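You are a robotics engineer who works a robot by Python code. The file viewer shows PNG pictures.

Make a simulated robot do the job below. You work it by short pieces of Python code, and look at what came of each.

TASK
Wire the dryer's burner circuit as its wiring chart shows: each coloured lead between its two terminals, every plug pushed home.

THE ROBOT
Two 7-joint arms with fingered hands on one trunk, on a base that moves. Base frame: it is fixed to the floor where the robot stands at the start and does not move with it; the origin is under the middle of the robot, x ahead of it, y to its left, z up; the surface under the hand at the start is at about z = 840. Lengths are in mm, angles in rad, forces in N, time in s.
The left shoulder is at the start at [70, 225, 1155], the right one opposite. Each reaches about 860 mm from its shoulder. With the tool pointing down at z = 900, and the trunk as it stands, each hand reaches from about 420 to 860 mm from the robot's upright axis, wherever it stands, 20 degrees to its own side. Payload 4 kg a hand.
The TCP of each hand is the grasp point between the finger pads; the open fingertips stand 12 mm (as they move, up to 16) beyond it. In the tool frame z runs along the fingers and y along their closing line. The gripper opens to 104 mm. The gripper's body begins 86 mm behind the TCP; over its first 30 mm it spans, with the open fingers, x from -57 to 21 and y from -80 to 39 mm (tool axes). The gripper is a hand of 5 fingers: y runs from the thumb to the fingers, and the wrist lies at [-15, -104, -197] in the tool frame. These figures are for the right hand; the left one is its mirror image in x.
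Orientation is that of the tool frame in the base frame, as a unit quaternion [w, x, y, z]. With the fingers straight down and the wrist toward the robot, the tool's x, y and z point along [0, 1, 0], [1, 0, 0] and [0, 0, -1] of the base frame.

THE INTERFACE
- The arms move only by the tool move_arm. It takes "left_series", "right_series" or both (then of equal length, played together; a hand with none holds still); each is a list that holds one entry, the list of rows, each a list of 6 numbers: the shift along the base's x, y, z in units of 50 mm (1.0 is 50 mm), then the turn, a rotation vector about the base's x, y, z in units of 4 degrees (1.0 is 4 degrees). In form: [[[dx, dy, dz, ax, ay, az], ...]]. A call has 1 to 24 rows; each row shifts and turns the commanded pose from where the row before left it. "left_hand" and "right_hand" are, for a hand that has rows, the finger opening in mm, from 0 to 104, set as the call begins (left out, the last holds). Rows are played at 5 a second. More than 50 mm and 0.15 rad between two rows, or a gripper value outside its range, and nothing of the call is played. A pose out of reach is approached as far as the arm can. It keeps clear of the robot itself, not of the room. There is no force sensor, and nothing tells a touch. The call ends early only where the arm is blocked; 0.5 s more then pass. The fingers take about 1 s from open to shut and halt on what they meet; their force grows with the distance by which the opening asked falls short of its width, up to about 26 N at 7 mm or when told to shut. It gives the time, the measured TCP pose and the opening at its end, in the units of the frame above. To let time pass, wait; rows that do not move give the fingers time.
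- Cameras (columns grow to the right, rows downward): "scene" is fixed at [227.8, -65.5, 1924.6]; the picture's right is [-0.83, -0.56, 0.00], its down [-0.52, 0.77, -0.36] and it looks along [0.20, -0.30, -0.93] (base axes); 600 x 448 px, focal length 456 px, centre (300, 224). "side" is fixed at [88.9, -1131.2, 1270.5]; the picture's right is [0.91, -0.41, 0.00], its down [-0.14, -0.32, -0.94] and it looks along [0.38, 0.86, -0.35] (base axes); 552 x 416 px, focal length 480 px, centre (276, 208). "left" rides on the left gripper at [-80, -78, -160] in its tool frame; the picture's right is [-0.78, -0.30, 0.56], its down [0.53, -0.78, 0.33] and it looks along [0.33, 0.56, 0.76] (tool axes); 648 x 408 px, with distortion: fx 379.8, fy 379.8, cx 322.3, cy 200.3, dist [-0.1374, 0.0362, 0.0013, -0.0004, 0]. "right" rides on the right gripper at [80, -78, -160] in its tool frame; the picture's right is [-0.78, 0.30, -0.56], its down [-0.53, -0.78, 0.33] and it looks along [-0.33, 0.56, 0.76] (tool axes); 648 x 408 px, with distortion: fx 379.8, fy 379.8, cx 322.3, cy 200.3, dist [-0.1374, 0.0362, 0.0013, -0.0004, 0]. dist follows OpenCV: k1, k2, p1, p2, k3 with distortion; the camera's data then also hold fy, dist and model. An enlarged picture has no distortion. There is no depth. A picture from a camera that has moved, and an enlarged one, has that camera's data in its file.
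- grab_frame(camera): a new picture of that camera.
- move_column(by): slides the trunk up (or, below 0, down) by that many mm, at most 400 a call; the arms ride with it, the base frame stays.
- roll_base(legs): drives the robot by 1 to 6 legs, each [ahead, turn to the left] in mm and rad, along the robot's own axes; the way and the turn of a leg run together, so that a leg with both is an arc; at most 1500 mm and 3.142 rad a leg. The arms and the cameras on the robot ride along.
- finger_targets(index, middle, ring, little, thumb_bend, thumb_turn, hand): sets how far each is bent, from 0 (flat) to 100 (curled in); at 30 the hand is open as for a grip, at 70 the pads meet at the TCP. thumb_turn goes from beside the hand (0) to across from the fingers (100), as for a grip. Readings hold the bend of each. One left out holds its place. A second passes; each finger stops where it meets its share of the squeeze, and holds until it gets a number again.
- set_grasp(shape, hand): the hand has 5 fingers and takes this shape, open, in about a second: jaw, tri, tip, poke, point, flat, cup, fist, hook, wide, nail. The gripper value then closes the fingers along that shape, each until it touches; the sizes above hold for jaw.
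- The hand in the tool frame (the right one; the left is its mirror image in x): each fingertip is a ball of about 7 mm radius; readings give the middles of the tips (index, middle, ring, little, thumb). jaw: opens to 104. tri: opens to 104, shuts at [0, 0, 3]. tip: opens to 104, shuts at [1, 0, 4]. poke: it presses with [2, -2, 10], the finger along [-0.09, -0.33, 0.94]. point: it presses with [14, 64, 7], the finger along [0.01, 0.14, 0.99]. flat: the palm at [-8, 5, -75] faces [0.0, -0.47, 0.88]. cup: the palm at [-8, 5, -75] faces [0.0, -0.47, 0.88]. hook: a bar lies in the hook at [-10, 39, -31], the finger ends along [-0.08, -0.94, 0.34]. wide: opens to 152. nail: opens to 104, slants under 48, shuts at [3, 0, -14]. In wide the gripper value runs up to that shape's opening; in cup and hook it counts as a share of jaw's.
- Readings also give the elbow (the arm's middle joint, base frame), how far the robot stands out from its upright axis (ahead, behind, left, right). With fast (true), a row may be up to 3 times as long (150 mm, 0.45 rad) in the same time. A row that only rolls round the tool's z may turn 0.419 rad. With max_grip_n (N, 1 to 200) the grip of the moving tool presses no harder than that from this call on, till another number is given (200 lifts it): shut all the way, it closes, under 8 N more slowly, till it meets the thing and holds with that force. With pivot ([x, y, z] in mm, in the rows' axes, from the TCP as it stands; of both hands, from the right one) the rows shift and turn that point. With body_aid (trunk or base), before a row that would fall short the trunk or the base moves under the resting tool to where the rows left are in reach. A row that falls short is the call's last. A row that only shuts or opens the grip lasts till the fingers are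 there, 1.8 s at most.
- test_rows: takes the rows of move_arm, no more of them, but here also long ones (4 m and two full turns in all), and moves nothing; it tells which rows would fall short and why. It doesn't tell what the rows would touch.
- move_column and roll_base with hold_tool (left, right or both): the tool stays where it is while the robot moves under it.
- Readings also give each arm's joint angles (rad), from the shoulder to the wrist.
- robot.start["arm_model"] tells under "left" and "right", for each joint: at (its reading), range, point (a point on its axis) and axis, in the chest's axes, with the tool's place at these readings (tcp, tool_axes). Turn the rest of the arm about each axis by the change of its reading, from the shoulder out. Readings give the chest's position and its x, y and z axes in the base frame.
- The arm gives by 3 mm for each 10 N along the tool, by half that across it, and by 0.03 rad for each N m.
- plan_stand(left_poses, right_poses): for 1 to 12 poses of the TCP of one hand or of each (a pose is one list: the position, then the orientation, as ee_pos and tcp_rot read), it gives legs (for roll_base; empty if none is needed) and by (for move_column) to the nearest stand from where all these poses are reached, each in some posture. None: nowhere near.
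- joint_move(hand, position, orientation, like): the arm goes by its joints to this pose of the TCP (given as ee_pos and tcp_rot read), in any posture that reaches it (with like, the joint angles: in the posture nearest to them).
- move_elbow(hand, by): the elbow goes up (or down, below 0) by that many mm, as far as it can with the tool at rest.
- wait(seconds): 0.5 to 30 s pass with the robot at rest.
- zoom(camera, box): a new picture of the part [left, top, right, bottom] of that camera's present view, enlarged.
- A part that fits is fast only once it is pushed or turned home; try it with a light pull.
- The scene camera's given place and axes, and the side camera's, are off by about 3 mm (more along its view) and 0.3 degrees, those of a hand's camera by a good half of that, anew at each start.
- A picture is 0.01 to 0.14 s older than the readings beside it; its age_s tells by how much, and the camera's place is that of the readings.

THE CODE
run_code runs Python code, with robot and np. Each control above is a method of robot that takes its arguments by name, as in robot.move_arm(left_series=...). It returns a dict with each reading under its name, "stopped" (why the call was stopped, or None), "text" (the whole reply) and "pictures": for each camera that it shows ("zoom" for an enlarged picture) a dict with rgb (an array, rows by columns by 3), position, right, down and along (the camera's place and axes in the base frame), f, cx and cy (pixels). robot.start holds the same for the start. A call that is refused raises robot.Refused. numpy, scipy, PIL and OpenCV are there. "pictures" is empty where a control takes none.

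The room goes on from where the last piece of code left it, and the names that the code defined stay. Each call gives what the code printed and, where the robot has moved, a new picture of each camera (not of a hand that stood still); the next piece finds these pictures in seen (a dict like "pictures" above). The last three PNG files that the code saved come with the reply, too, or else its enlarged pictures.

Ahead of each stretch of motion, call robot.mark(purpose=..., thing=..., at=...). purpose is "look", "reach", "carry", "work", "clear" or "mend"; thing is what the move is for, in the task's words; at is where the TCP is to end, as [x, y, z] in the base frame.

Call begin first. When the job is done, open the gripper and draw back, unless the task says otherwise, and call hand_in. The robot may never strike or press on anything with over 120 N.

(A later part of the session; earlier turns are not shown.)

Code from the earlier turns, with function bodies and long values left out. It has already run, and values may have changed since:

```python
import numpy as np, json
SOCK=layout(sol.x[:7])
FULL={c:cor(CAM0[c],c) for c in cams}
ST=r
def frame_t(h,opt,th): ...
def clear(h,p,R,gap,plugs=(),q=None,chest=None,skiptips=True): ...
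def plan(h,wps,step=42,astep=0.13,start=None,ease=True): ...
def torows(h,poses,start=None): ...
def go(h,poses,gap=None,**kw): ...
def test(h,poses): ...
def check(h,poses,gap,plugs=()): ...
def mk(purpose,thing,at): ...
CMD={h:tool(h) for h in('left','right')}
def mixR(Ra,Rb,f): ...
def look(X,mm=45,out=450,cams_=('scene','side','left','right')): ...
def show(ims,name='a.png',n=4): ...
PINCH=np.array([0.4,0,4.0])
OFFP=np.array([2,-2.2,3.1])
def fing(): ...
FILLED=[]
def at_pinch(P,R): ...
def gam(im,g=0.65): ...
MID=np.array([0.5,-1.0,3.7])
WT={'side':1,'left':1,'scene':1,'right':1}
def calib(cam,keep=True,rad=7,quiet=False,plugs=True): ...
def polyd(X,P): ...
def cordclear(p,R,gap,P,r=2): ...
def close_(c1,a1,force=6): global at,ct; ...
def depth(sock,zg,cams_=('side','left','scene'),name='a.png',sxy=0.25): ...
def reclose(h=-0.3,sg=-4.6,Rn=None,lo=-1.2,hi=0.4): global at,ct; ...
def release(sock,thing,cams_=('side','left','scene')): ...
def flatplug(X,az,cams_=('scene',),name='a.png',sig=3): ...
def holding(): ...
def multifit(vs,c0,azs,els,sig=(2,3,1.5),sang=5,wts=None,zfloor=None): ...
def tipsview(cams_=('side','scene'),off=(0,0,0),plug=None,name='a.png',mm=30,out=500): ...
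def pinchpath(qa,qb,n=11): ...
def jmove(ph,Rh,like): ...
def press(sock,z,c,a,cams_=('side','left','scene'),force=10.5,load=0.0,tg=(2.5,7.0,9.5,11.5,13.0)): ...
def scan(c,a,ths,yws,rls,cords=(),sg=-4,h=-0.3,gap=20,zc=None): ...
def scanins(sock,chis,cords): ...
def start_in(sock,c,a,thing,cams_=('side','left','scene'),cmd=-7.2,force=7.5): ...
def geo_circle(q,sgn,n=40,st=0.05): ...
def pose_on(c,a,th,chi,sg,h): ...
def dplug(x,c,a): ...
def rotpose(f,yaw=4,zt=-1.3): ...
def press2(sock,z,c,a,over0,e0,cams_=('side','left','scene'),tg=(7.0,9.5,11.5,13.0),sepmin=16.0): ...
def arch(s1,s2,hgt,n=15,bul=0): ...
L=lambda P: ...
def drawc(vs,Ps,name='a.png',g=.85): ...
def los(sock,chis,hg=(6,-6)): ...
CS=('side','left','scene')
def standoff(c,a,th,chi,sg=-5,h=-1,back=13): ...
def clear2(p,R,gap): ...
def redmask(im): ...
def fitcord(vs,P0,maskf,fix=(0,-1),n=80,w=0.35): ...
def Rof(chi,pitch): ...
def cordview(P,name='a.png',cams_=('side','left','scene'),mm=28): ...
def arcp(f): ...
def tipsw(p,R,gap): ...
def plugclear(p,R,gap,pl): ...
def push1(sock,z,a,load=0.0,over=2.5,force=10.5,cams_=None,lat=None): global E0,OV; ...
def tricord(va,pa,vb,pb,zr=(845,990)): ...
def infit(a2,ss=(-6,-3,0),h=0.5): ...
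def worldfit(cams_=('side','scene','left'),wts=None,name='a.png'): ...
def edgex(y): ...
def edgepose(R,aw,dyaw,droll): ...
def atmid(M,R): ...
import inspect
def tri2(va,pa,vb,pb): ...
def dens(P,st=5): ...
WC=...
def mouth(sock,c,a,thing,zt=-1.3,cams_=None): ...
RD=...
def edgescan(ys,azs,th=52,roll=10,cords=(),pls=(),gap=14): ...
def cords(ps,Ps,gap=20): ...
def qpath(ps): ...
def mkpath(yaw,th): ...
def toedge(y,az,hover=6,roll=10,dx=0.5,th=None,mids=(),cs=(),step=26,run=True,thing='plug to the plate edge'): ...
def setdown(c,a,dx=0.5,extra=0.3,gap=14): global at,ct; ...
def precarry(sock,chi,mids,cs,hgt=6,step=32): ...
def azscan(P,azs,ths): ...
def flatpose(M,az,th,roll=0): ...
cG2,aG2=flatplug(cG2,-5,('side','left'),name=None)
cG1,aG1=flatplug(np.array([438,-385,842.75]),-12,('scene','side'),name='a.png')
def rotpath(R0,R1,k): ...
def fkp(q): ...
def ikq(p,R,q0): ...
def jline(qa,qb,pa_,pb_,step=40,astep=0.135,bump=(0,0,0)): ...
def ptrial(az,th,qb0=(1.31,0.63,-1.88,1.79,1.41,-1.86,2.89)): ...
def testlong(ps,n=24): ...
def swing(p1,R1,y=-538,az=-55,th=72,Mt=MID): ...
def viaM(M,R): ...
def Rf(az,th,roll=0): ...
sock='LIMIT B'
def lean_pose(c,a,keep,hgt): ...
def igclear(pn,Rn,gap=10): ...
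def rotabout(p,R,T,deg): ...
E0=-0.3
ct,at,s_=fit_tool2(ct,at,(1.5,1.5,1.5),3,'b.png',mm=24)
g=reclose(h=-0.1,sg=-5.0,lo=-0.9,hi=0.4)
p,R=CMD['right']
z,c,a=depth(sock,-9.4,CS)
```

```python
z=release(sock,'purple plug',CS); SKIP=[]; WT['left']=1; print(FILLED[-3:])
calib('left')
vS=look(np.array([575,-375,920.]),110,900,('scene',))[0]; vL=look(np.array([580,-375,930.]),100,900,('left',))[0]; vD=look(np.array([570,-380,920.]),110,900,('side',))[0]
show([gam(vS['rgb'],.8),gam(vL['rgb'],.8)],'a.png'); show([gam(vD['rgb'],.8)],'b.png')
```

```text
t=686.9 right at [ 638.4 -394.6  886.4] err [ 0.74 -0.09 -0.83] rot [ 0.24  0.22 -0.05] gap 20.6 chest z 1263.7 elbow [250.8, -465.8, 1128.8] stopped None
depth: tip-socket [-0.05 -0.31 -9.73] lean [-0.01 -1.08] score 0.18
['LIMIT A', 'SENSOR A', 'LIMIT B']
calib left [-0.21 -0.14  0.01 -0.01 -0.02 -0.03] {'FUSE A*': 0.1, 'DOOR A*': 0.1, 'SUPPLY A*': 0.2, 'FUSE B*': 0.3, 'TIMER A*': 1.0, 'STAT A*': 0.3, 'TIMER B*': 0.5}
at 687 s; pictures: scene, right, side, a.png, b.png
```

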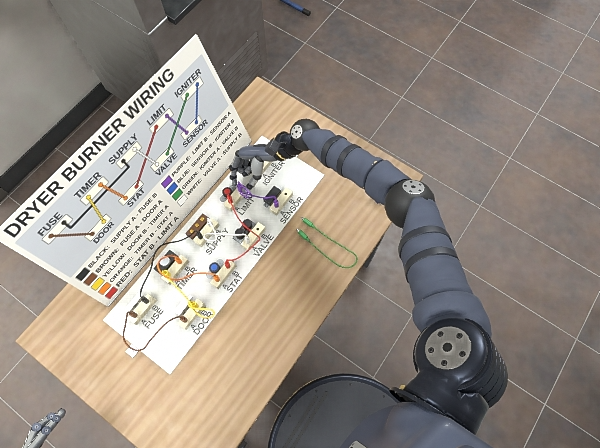

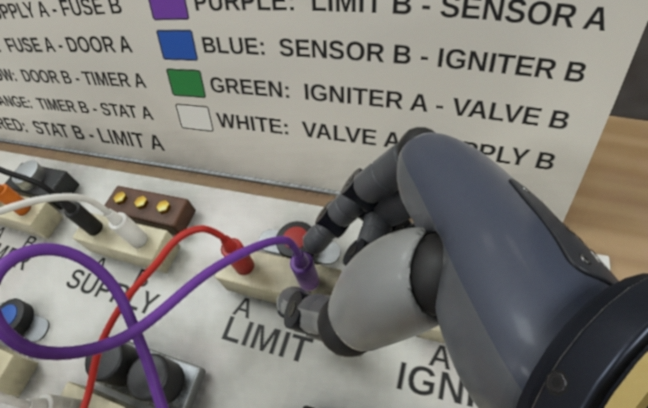

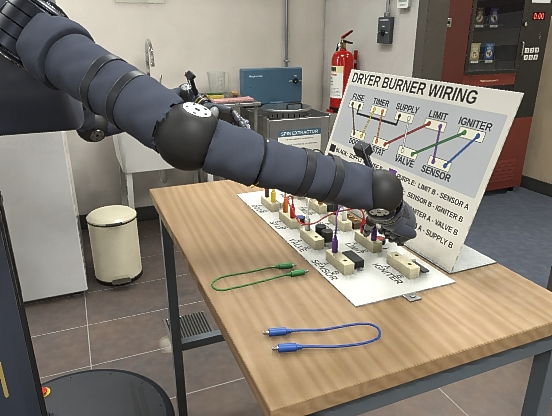

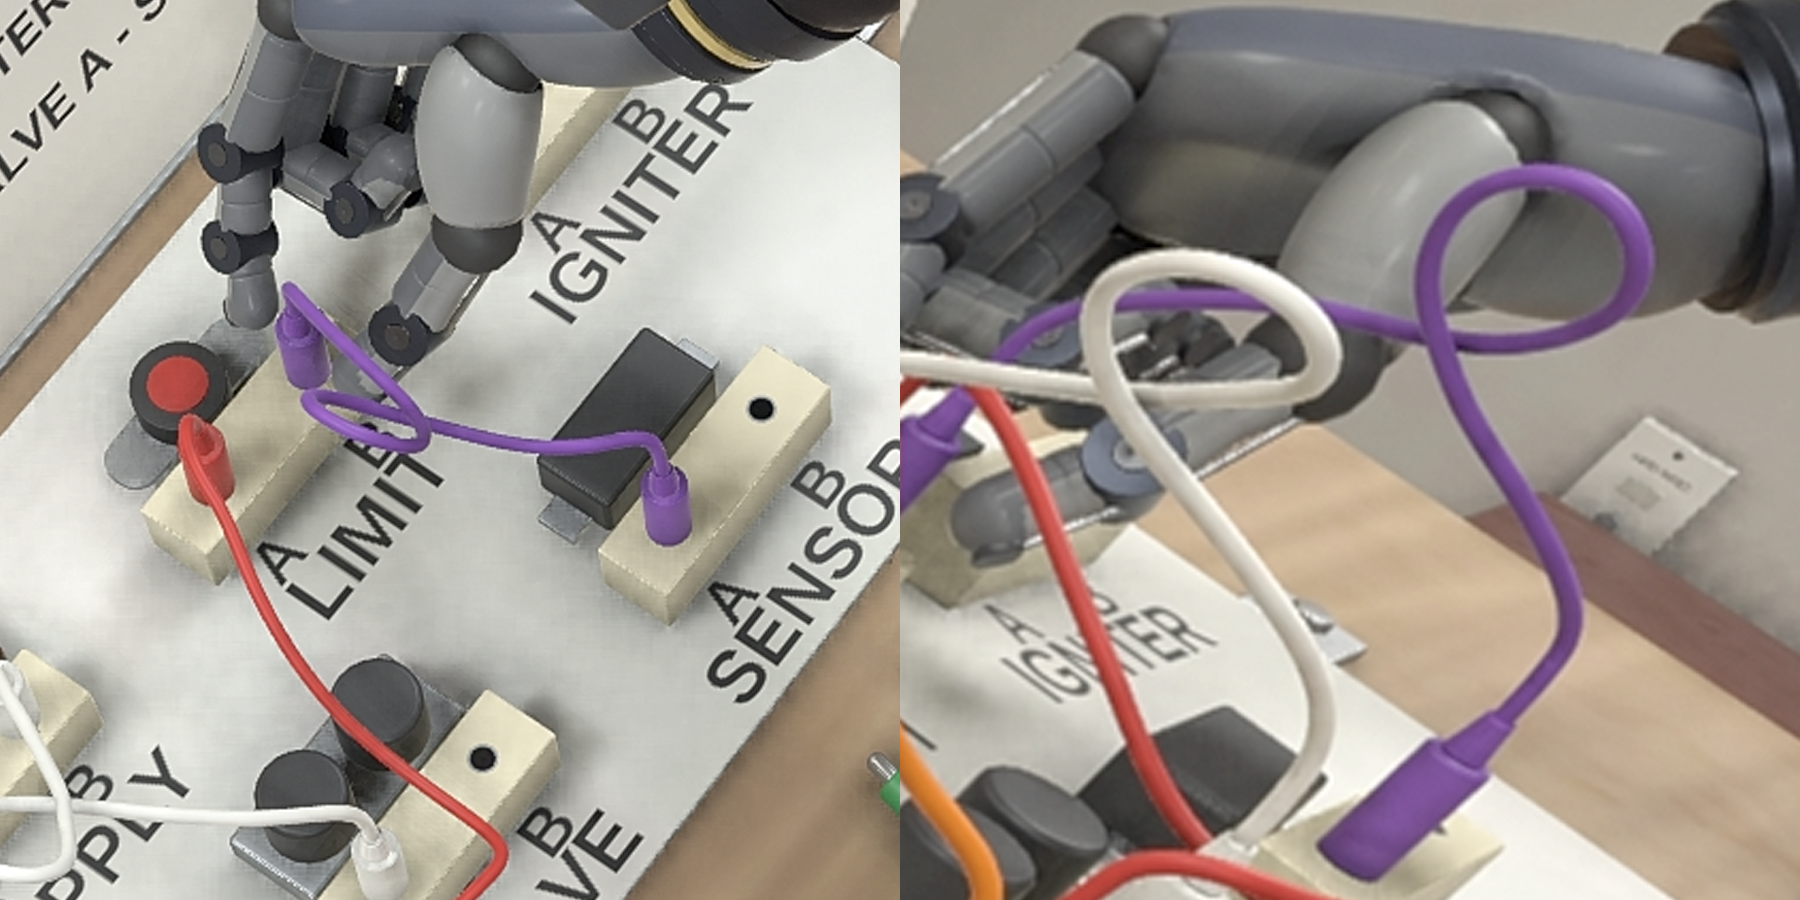

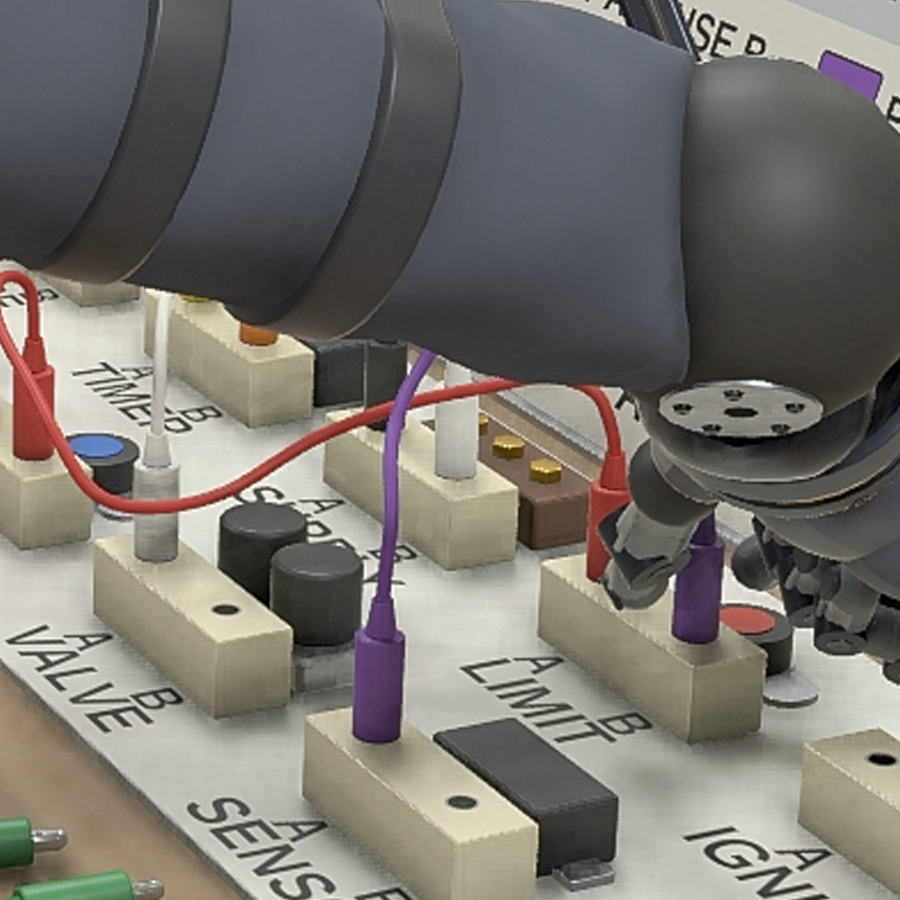

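```python
def tripair(va,pa,vb,pb):
    T=tri2(va,pa,vb,pb); print(T.round(0).tolist()); return T[:,:3]
pa=[(290,290),(330,330),(385,380),(418,418),(420,442),(370,440),(320,418),(312,398),(365,404),(440,428),(540,447),(620,440),(657,447)]
pb=[(70,390),(110,340),(200,303),(330,298),(450,318),(570,342),(680,325),(735,265),(710,200),(640,177),(570,195),(532,270),(555,385),(625,490),(668,590),(650,665),(610,715)]
for zr,ia in (((900,945),(0,1)),((925,975),(2,3)),((960,1010),(4,5,6)),((950,1000),(7,8)),((925,970),(9,)),((900,950),(10,11,12))):
    print(tricord(vS,[pa[i] for i in ia],vL,pb,zr=zr).round(0).tolist())
a_=frame_t('right','B',46)[0]; INH=(MID+a_*5.0,a_); TH=46; ch=np.array(ST['chest position'])
scanins('VALVE B',(0,15,25,35,45,55,65),(RD,WC)); los('VALVE B',(15,30,45,55))
```

```text
[[633.0, -387.0, 921.0, 0.0], [611.0, -378.0, 940.0, 1.0]]
[[586.0, -370.0, 956.0, 1.0], [573.0, -365.0, 959.0, 1.0]]
[[565.0, -358.0, 968.0, 3.0], [569.0, -346.0, 986.0, 1.0], [588.0, -350.0, 968.0, 2.0]]
[[590.0, -351.0, 974.0, 1.0], [588.0, -363.0, 952.0, 1.0]]
[[571.0, -370.0, 946.0, 2.0]]
[[552.0, -383.0, 936.0, 2.0], [542.0, -400.0, 922.0, 1.0], [537.0, -407.0, 910.0, 1.0]]
0 0.45 blk (19.1, 4) plg (3.5, 4) chart (173.4, 0) [(-7.0, 3), (8.7, 3)]
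15 0.5 blk (19.9, 6) plg (9.3, 3) chart (168.6, 0) [(-10.2, 3), (13.7, 3)]
25 0.55 blk (18.9, 6) plg (11.7, 3) chart (165.6, 0) [(-7.1, 3), (16.5, 3)]
35 0.58 blk (13.6, 11) plg (10.8, 8) chart (160.7, 1) [(-2.9, 3), (18.9, 3)]
45 0.63 blk (8.9, 14) plg (4.8, 11) chart (156.2, 1) [(1.0, 3), (21.6, 3)]
55 0.7 blk (4.5, 14) plg (-4.4, 11) chart (152.3, 1) [(4.0, 3), (24.5, 3)]
65 0.8 blk (4.5, 14) plg (-12.5, 14) chart (149.2, 1) [(6.6, 3), (27.5, 3)]
15 [[3, -2], [13, 2], [-6, -4]] 0.51
30 [[-4, -10], [14, 4], [-8, -6]] 0.55
45 [[-10, -12], [16, 6], [-11, -6]] 0.62
55 [[-8, -9], [17, 7], [-9, -6]] 0.69
at 687 s; pictures: none, as the robot has not moved
```

```python
PC=dens([SOCK['LIMIT B']+[0,0,36],(634,-388,920),(611,-378,940),(586,-370,952),(568,-362,962),(564,-354,976),(571,-347,987),(586,-348,982),(591,-354,968),(586,-363,953),(571,-370,946),(552,-383,936),(542,-400,922),(537,-407,910),SOCK['SENSOR A']+[0,0,36]])
drawc([vS,vL],[PC],'a.png')
print(np.round(FULL['left']['position']),CMD['left'][0])
show([gam(look(SOCK[k]+[0,0,10],28,450,('left',))[0]['rgb'],.8) for k in ('VALVE B','SENSOR B','IGNITER A','IGNITER B')],'b.png')
```

```text
[ 472.  335. 1131.] [538.8 233.6 979.1]
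at 687 s; pictures: a.png, b.png
```

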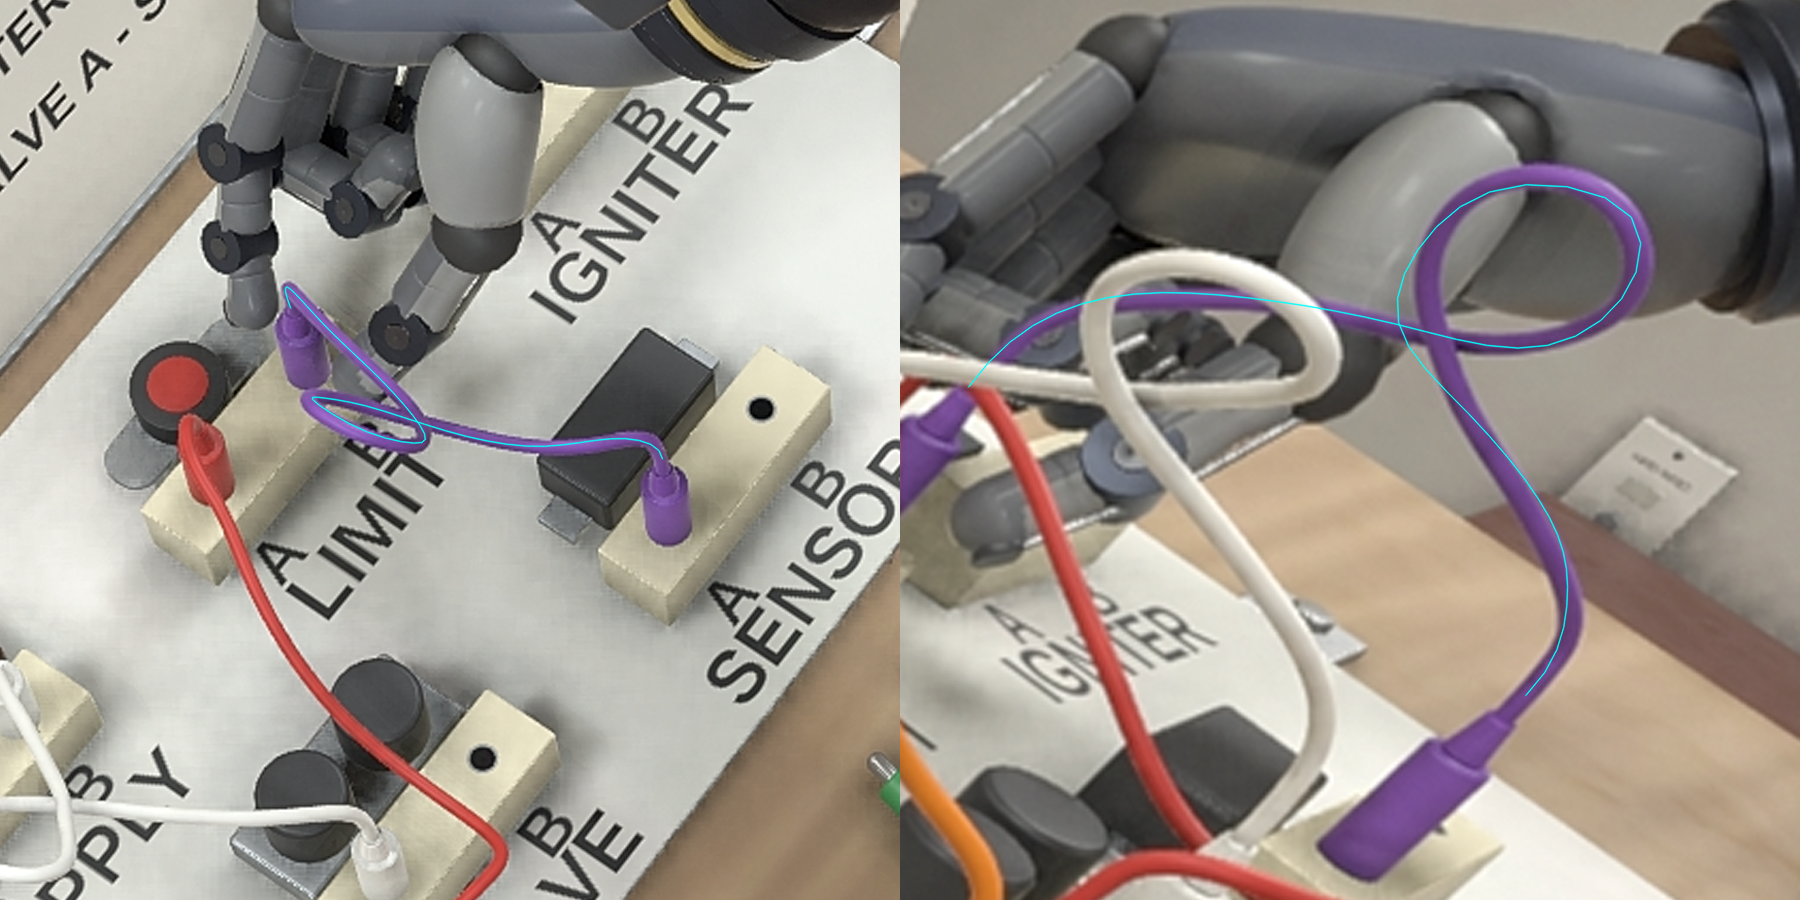

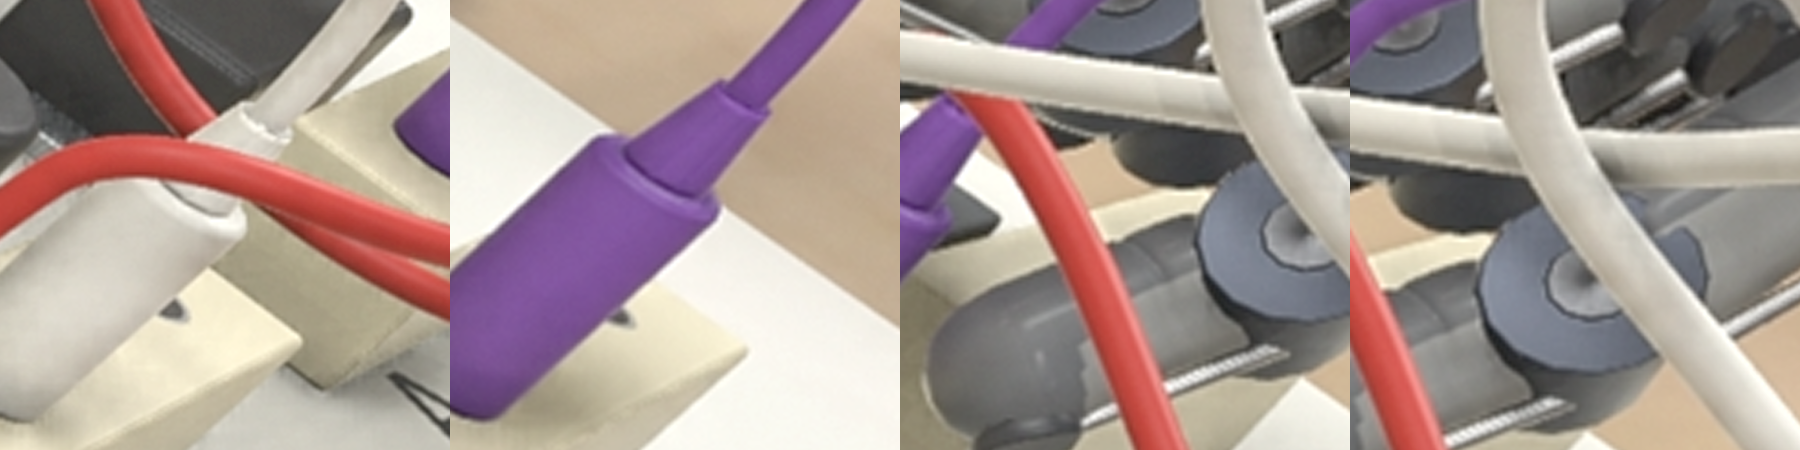

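```python
cG1,aG1=flatplug(cG1,-12,('scene','side'),name='a.png'); cG2,aG2=flatplug(cG2,-5,('scene','side'),name=None); GP=[(cG1,aG1),(cG2,aG2)]
azG=np.degrees(np.arctan2(aG1[1],aG1[0]))
M=cG1+aG1*(-4); M[2]=845.2; p1,R1=flatpose(M,azG,53,1); P1=p1+R1@PINCH; p0,R0=CMD['right']; P0=p0+R0@PINCH
print(clear('right',p1-OFFP,R1,18,FILLED),plugclear(p1-OFFP,R1,18,GP[1]),cordclear(p1-OFFP,R1,18,RD))
wps=[at_pinch(P0+[0,-16,12],R0)+(14,),at_pinch(P0+[-12,-50,45],mixR(R0,R1,0.08))+(26,),at_pinch([545,-485,950],mixR(R0,R1,0.42)),at_pinch([465,-435,915],mixR(R0,R1,0.82)),at_pinch(P1+[2,-8,34],mixR(R0,R1,0.98)),(p1+[0,0,14],R1,14)]
ps=plan('right',wps,step=38,astep=0.13); print(check('right',ps,20,FILLED),cords(ps,(RD,PC,WC))); print(qpath(ps)[::4].round(2)); print(testlong(ps+[(p1,R1)])[:150])
pl,Rl=CMD['left']; print(test('left',[(pl+[-70,0,0],Rl),(pl+[-140,0,0],Rl)])[:150]); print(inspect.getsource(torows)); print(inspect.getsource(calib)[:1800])
```

```text
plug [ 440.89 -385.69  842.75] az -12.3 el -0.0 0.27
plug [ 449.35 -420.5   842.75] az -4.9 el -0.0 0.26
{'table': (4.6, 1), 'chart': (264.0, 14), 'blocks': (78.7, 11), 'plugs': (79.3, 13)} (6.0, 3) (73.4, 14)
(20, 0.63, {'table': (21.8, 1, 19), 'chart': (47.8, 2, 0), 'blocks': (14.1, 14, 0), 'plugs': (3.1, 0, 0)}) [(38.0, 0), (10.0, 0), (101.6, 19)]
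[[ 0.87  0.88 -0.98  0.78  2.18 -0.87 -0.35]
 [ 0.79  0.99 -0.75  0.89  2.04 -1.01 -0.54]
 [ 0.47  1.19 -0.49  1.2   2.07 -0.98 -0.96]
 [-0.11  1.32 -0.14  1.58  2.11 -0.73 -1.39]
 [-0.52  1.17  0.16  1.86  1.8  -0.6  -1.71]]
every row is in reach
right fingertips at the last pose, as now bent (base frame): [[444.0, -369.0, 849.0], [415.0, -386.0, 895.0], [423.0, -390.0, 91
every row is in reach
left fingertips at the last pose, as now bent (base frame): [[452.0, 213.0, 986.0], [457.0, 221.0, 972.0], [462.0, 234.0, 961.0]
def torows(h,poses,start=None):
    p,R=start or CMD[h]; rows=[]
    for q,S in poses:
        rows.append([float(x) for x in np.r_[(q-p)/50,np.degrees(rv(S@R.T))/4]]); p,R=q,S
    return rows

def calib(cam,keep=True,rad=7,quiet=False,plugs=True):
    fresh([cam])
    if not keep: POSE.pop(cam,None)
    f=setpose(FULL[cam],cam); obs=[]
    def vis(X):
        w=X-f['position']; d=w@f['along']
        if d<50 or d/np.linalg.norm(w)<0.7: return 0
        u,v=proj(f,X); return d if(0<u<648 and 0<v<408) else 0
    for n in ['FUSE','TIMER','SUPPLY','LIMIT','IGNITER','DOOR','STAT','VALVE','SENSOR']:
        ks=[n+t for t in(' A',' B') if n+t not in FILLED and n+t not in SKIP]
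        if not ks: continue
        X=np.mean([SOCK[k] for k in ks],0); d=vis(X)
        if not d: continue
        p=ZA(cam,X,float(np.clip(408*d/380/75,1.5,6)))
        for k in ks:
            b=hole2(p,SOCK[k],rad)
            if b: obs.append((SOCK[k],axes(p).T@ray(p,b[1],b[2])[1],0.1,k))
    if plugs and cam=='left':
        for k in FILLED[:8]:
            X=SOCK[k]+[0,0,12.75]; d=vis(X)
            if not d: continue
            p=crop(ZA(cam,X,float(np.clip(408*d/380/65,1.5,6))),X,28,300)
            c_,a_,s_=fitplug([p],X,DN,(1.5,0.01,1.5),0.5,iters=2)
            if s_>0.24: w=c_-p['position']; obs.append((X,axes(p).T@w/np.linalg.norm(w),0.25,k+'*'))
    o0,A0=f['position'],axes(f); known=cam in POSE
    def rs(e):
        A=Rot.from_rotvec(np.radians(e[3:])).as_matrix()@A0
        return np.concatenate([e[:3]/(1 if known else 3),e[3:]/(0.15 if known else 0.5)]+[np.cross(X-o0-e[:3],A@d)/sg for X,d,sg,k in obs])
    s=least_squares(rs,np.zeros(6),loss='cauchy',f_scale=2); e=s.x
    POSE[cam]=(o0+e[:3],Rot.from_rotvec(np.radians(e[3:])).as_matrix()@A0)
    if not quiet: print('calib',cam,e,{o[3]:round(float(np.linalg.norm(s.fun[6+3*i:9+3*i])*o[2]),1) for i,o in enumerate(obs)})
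at 687 s; pictures: scene, side, a.png
```

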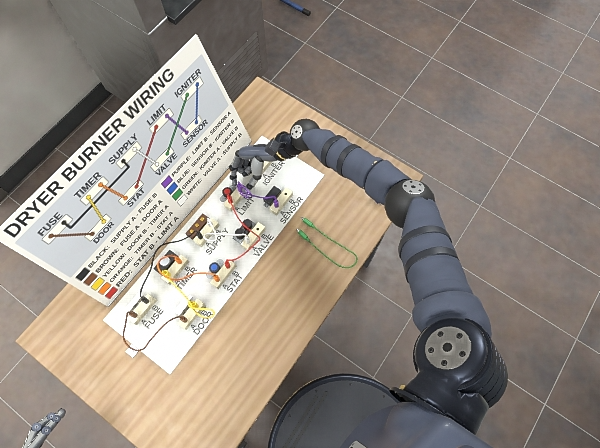

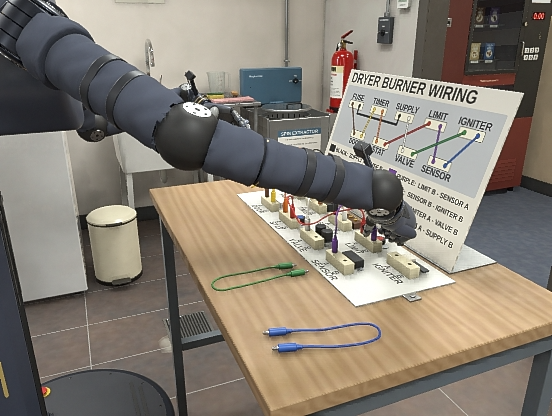

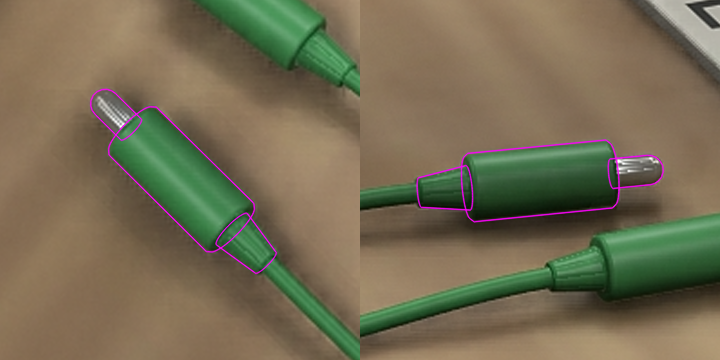

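```python
import inspect
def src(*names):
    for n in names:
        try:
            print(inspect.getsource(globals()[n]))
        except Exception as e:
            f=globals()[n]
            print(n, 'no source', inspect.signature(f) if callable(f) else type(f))
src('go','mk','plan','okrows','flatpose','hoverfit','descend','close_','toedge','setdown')
print(len(ps)); 
for p,R in ps: print(np.round(p,1), np.round(R[:,2],2))
```

```text
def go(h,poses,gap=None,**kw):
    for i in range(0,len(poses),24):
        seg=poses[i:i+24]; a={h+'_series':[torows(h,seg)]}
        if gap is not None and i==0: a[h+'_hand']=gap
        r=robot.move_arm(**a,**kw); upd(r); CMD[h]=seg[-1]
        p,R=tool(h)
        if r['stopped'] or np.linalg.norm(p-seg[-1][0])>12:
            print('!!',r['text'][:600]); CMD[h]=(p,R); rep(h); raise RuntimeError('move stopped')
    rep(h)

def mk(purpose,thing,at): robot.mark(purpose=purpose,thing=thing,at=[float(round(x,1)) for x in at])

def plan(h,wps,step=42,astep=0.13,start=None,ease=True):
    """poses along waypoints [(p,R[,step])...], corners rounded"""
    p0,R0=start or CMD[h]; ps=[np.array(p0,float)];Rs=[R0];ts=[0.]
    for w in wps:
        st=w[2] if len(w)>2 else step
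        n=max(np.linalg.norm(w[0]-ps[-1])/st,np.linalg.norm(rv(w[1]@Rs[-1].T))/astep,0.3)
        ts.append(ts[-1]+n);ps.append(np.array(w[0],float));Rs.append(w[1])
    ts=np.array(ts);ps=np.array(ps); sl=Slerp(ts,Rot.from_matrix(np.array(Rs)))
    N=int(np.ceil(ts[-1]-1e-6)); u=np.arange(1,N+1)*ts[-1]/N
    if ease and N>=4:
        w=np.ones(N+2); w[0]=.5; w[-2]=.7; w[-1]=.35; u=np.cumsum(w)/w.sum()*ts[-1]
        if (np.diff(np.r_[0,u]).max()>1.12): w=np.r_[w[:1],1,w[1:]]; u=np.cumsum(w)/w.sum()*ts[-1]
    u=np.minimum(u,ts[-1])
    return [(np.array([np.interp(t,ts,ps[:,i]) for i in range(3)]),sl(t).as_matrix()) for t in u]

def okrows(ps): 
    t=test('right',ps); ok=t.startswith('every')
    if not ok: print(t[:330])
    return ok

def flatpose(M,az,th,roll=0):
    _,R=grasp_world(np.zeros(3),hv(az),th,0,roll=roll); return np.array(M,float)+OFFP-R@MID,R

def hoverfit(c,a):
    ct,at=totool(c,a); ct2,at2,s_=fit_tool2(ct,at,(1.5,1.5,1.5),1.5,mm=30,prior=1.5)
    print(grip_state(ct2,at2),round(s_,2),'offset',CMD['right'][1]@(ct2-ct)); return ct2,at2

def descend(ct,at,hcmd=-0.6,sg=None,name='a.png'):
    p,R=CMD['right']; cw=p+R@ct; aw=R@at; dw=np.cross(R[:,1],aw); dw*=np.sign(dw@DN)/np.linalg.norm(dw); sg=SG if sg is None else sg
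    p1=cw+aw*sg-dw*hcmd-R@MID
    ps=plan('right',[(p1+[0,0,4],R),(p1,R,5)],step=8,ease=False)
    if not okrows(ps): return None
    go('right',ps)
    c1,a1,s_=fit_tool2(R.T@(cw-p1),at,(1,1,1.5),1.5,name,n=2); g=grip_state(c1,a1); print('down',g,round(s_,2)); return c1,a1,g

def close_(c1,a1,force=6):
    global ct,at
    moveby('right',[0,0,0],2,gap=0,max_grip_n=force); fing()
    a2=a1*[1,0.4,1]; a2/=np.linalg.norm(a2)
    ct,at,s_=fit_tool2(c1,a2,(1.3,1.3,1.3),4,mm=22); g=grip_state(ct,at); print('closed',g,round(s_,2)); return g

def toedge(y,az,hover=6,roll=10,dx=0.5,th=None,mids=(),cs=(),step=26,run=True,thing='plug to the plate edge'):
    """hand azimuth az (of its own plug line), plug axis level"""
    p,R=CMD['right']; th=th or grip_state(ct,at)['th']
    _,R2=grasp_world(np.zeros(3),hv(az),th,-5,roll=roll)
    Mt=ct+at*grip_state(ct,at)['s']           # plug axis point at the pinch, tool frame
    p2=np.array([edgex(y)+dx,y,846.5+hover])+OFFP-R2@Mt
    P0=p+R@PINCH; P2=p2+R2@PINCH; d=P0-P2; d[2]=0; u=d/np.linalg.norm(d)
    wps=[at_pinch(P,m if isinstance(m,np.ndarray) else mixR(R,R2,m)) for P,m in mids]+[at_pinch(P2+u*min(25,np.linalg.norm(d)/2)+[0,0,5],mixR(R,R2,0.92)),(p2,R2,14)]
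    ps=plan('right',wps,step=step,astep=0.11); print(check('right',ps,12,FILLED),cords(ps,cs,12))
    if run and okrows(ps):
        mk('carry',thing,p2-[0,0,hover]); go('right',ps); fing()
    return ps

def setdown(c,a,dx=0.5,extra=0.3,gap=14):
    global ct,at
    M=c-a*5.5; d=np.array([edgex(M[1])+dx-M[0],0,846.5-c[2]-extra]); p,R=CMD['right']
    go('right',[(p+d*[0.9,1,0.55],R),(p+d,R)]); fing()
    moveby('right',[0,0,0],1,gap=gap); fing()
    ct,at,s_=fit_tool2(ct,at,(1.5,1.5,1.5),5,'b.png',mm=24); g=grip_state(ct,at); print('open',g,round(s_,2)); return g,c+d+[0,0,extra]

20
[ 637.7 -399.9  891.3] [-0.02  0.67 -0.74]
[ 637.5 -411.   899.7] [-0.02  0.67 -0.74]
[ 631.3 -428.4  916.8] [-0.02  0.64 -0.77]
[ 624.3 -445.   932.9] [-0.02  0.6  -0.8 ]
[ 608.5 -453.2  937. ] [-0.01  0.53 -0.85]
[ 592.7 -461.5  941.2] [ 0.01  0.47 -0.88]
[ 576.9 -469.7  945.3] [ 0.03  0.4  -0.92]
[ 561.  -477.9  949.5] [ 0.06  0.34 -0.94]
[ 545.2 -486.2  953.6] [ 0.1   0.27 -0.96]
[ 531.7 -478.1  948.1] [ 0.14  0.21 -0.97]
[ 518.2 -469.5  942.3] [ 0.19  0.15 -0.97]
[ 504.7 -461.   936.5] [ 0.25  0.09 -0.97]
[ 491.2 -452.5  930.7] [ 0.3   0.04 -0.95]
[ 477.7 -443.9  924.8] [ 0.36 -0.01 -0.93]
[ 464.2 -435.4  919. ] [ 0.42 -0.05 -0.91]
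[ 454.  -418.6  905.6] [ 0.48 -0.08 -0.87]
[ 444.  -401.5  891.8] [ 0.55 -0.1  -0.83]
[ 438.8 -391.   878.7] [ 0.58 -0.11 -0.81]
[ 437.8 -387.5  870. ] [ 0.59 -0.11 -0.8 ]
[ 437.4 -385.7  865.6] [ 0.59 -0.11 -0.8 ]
at 687 s; pictures: none, as the robot has not moved
```

```python
from PIL import Image
fs={c:robot.grab_frame(camera=c)['pictures'][c] for c in ('scene','side','left','right')}
W=Image.new('RGB',(1300,900))
for i,c in enumerate(fs):
    W.paste(Image.fromarray(fs[c]['rgb']),((i%2)*650,(i//2)*450))
W.save('a.png')
```

```text
at 687 s; pictures: a.png
```

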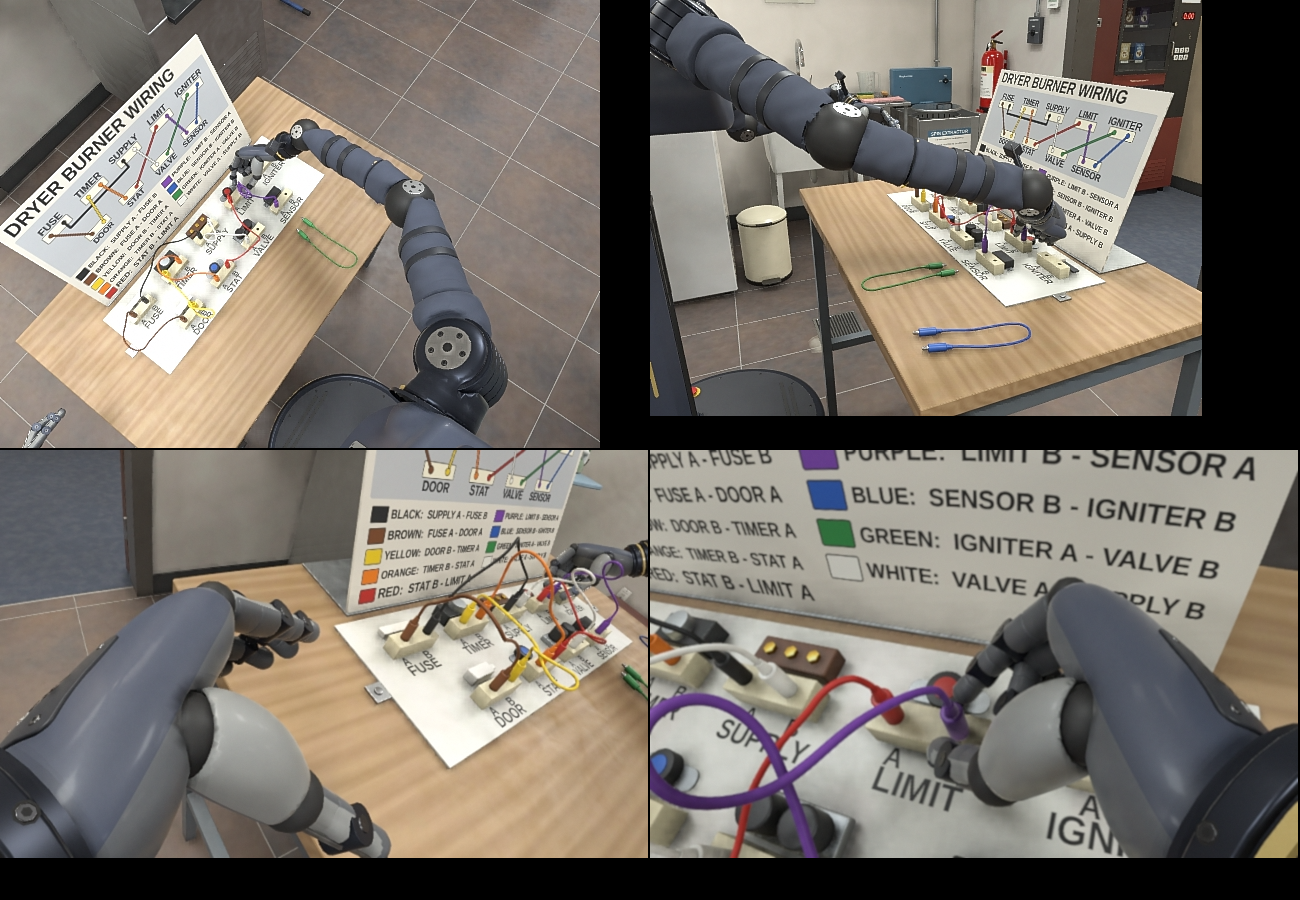

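```python
mk('clear','purple lead',ps[4][0]); go('right',ps[:5]); fing(); PS=ps[5:]
vs=look([600,-400,900],110,480,('side','scene','left','right')); show([gam(v['rgb'],.8) for v in vs],'a.png')
```

```text
t=688.5 right at [ 609.9 -454.7  937.4] err [ 1.4  -1.48  0.38] rot [ 0.18  0.37 -0.08] gap 20.6 chest z 1263.9 elbow [222.8, -499.0, 1161.3] stopped None
  tips [-0.4, 18.8, 3.8] [0.2, -18.1, 2.9] gap 20.6 pinchCMD [ 608.4  -450.75  933.85]
at 689 s; pictures: scene, right, side, a.png
```

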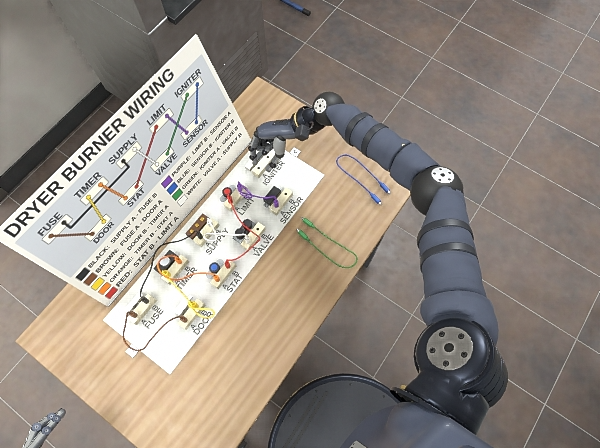

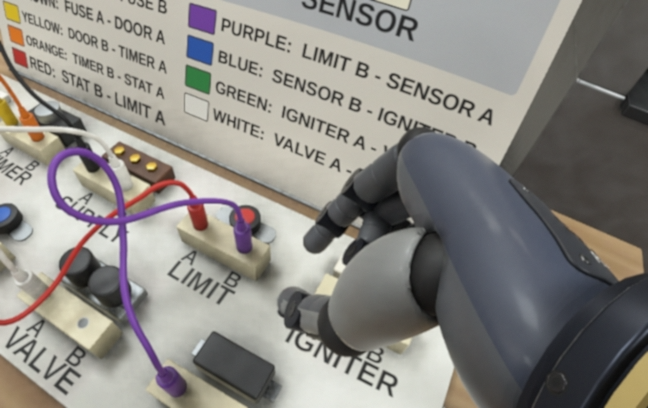

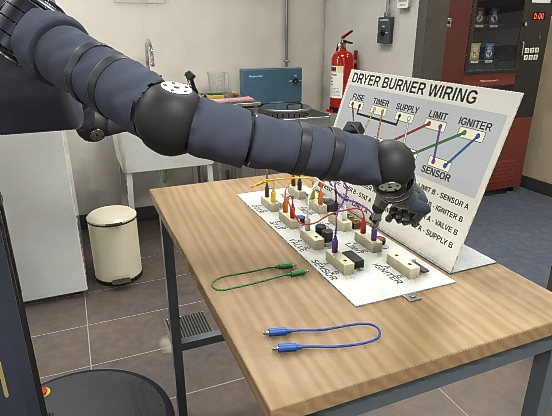

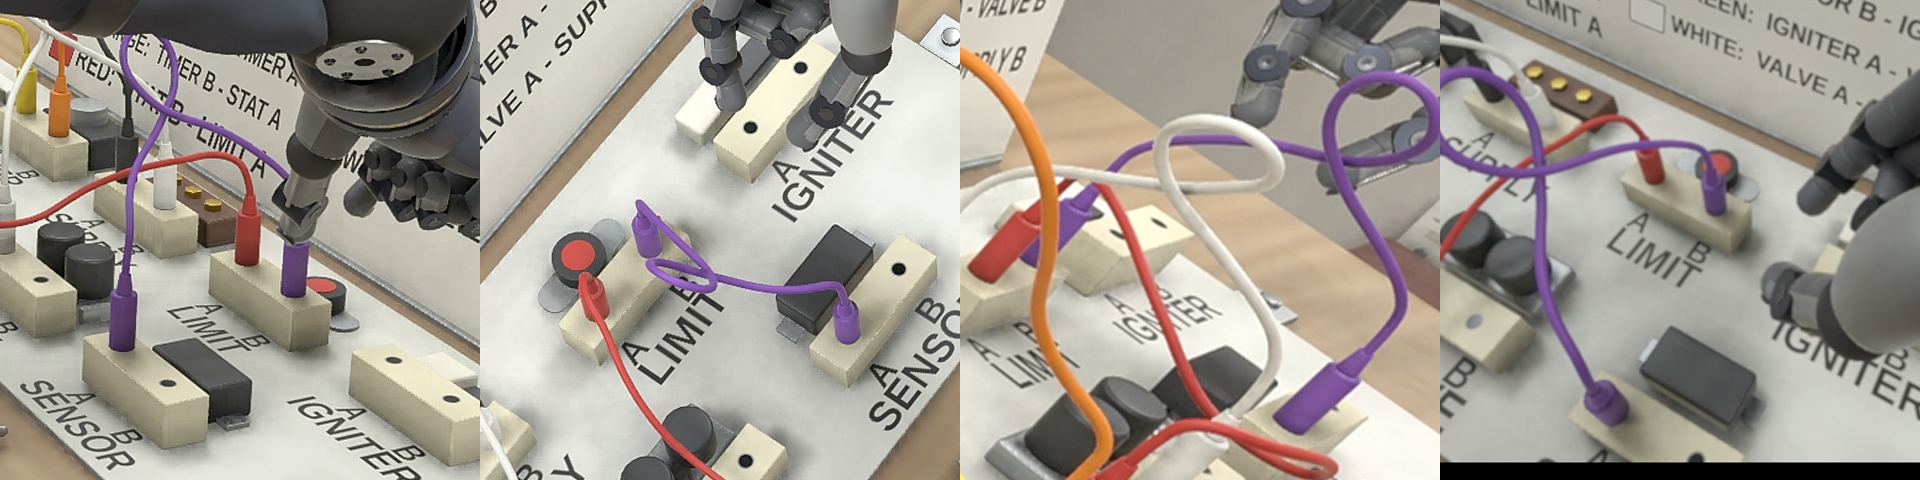

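```python
pL,RL=CMD['left']; psL=plan('left',[(pL+[-140,0,0],RL)],step=40)
print(test('left',psL)[:120])
mk('look','VALVE B and SENSOR B terminals',psL[-1][0]); go('left',psL)
calib('left',keep=False); calib('left')
show([gam(look(SOCK[k]+[0,0,12],45,450,('left',))[0]['rgb'],.8) for k in('VALVE B','SENSOR B','IGNITER A','IGNITER B')],'a.png')
```

```text
every row is in reach
left fingertips at the last pose, as now bent (base frame): [[452.0, 213.0, 986.0], [457.0, 221.0,
t=690.1 left at [399.1 234.8 980. ] err [0.3 1.2 0.9] rot [-0.04  0.04  0.06] gap 103.7 chest z 1263.9 elbow [30.1, 412.1, 990.0] stopped None
calib left [-0.65 -1.07 -4.09  0.05 -0.16  0.01] {'IGNITER A': 0.1, 'IGNITER B': 0.0, 'VALVE B': 0.1, 'SENSOR B': 0.1, 'FUSE A*': 0.3, 'DOOR A*': 0.4, 'SUPPLY A*': 0.2, 'FUSE B*': 0.4, 'DOOR B*': 1.3, 'TIMER A*': 0.7, 'TIMER B*': 0.3}
calib left [-0.02  0.28 -0.29 -0.04  0.03  0.01] {'IGNITER A': 0.0, 'IGNITER B': 0.0, 'VALVE B': 0.0, 'SENSOR B': 0.1, 'FUSE A*': 0.2, 'DOOR A*': 0.1, 'SUPPLY A*': 0.2, 'FUSE B*': 0.4, 'DOOR B*': 1.1, 'TIMER A*': 0.9, 'STAT A*': 0.2, 'TIMER B*': 0.4}
at 690 s; pictures: scene, left, side, a.png
```

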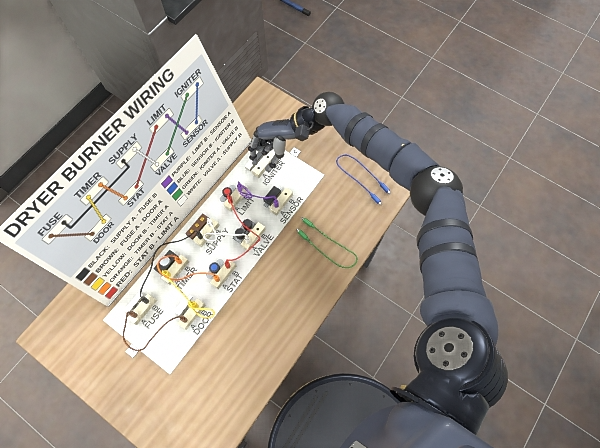

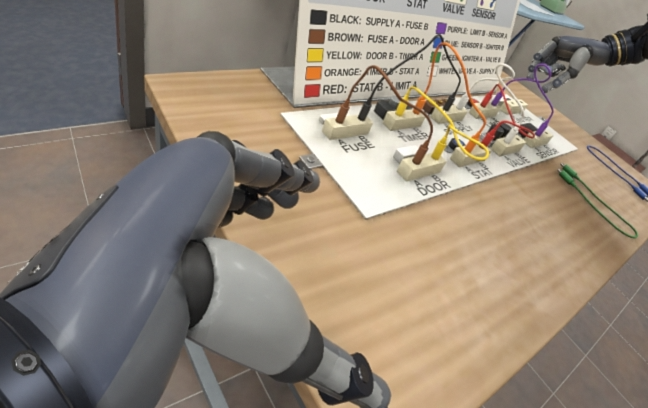

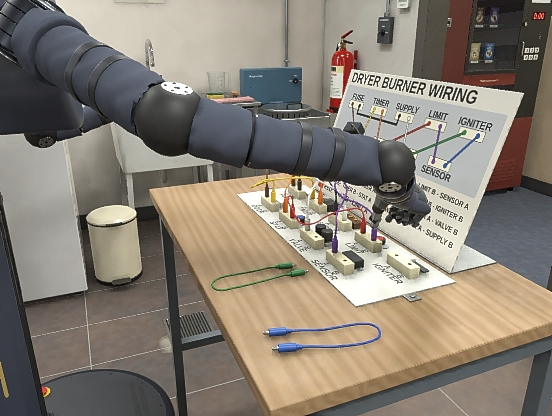

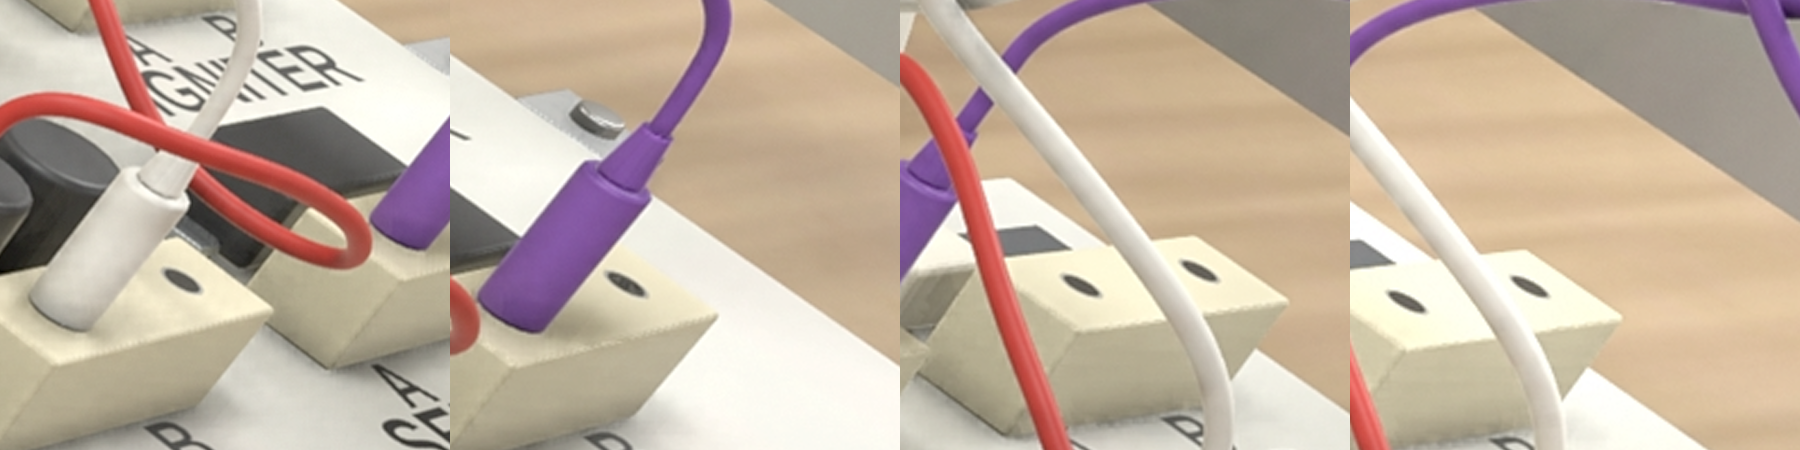

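```python
cG1,aG1=flatplug(cG1,-12.3,('scene','left','side'),'a.png')
cG2,aG2=flatplug(cG2,-4.9,('scene','left','side'),'b.png')
print(p1,R1.round(2)); print(PS[-1][0])
# blue too
vs=look([400,-600,843],130,640,('scene','side','left')); show([gam(v['rgb'],.8) for v in vs],'c.png')
```

```text
plug [ 440.85 -385.94  842.75] az -11.9 el 0.0 0.25
plug [ 449.21 -420.51  842.75] az -5.1 el 0.0 0.27
[ 437.39 -385.72  851.57] [[-0.78  0.21  0.59]
 [ 0.18  0.98 -0.11]
 [-0.6   0.02 -0.8 ]]
[ 437.39 -385.72  865.57]
at 690 s; pictures: a.png, b.png, c.png
```

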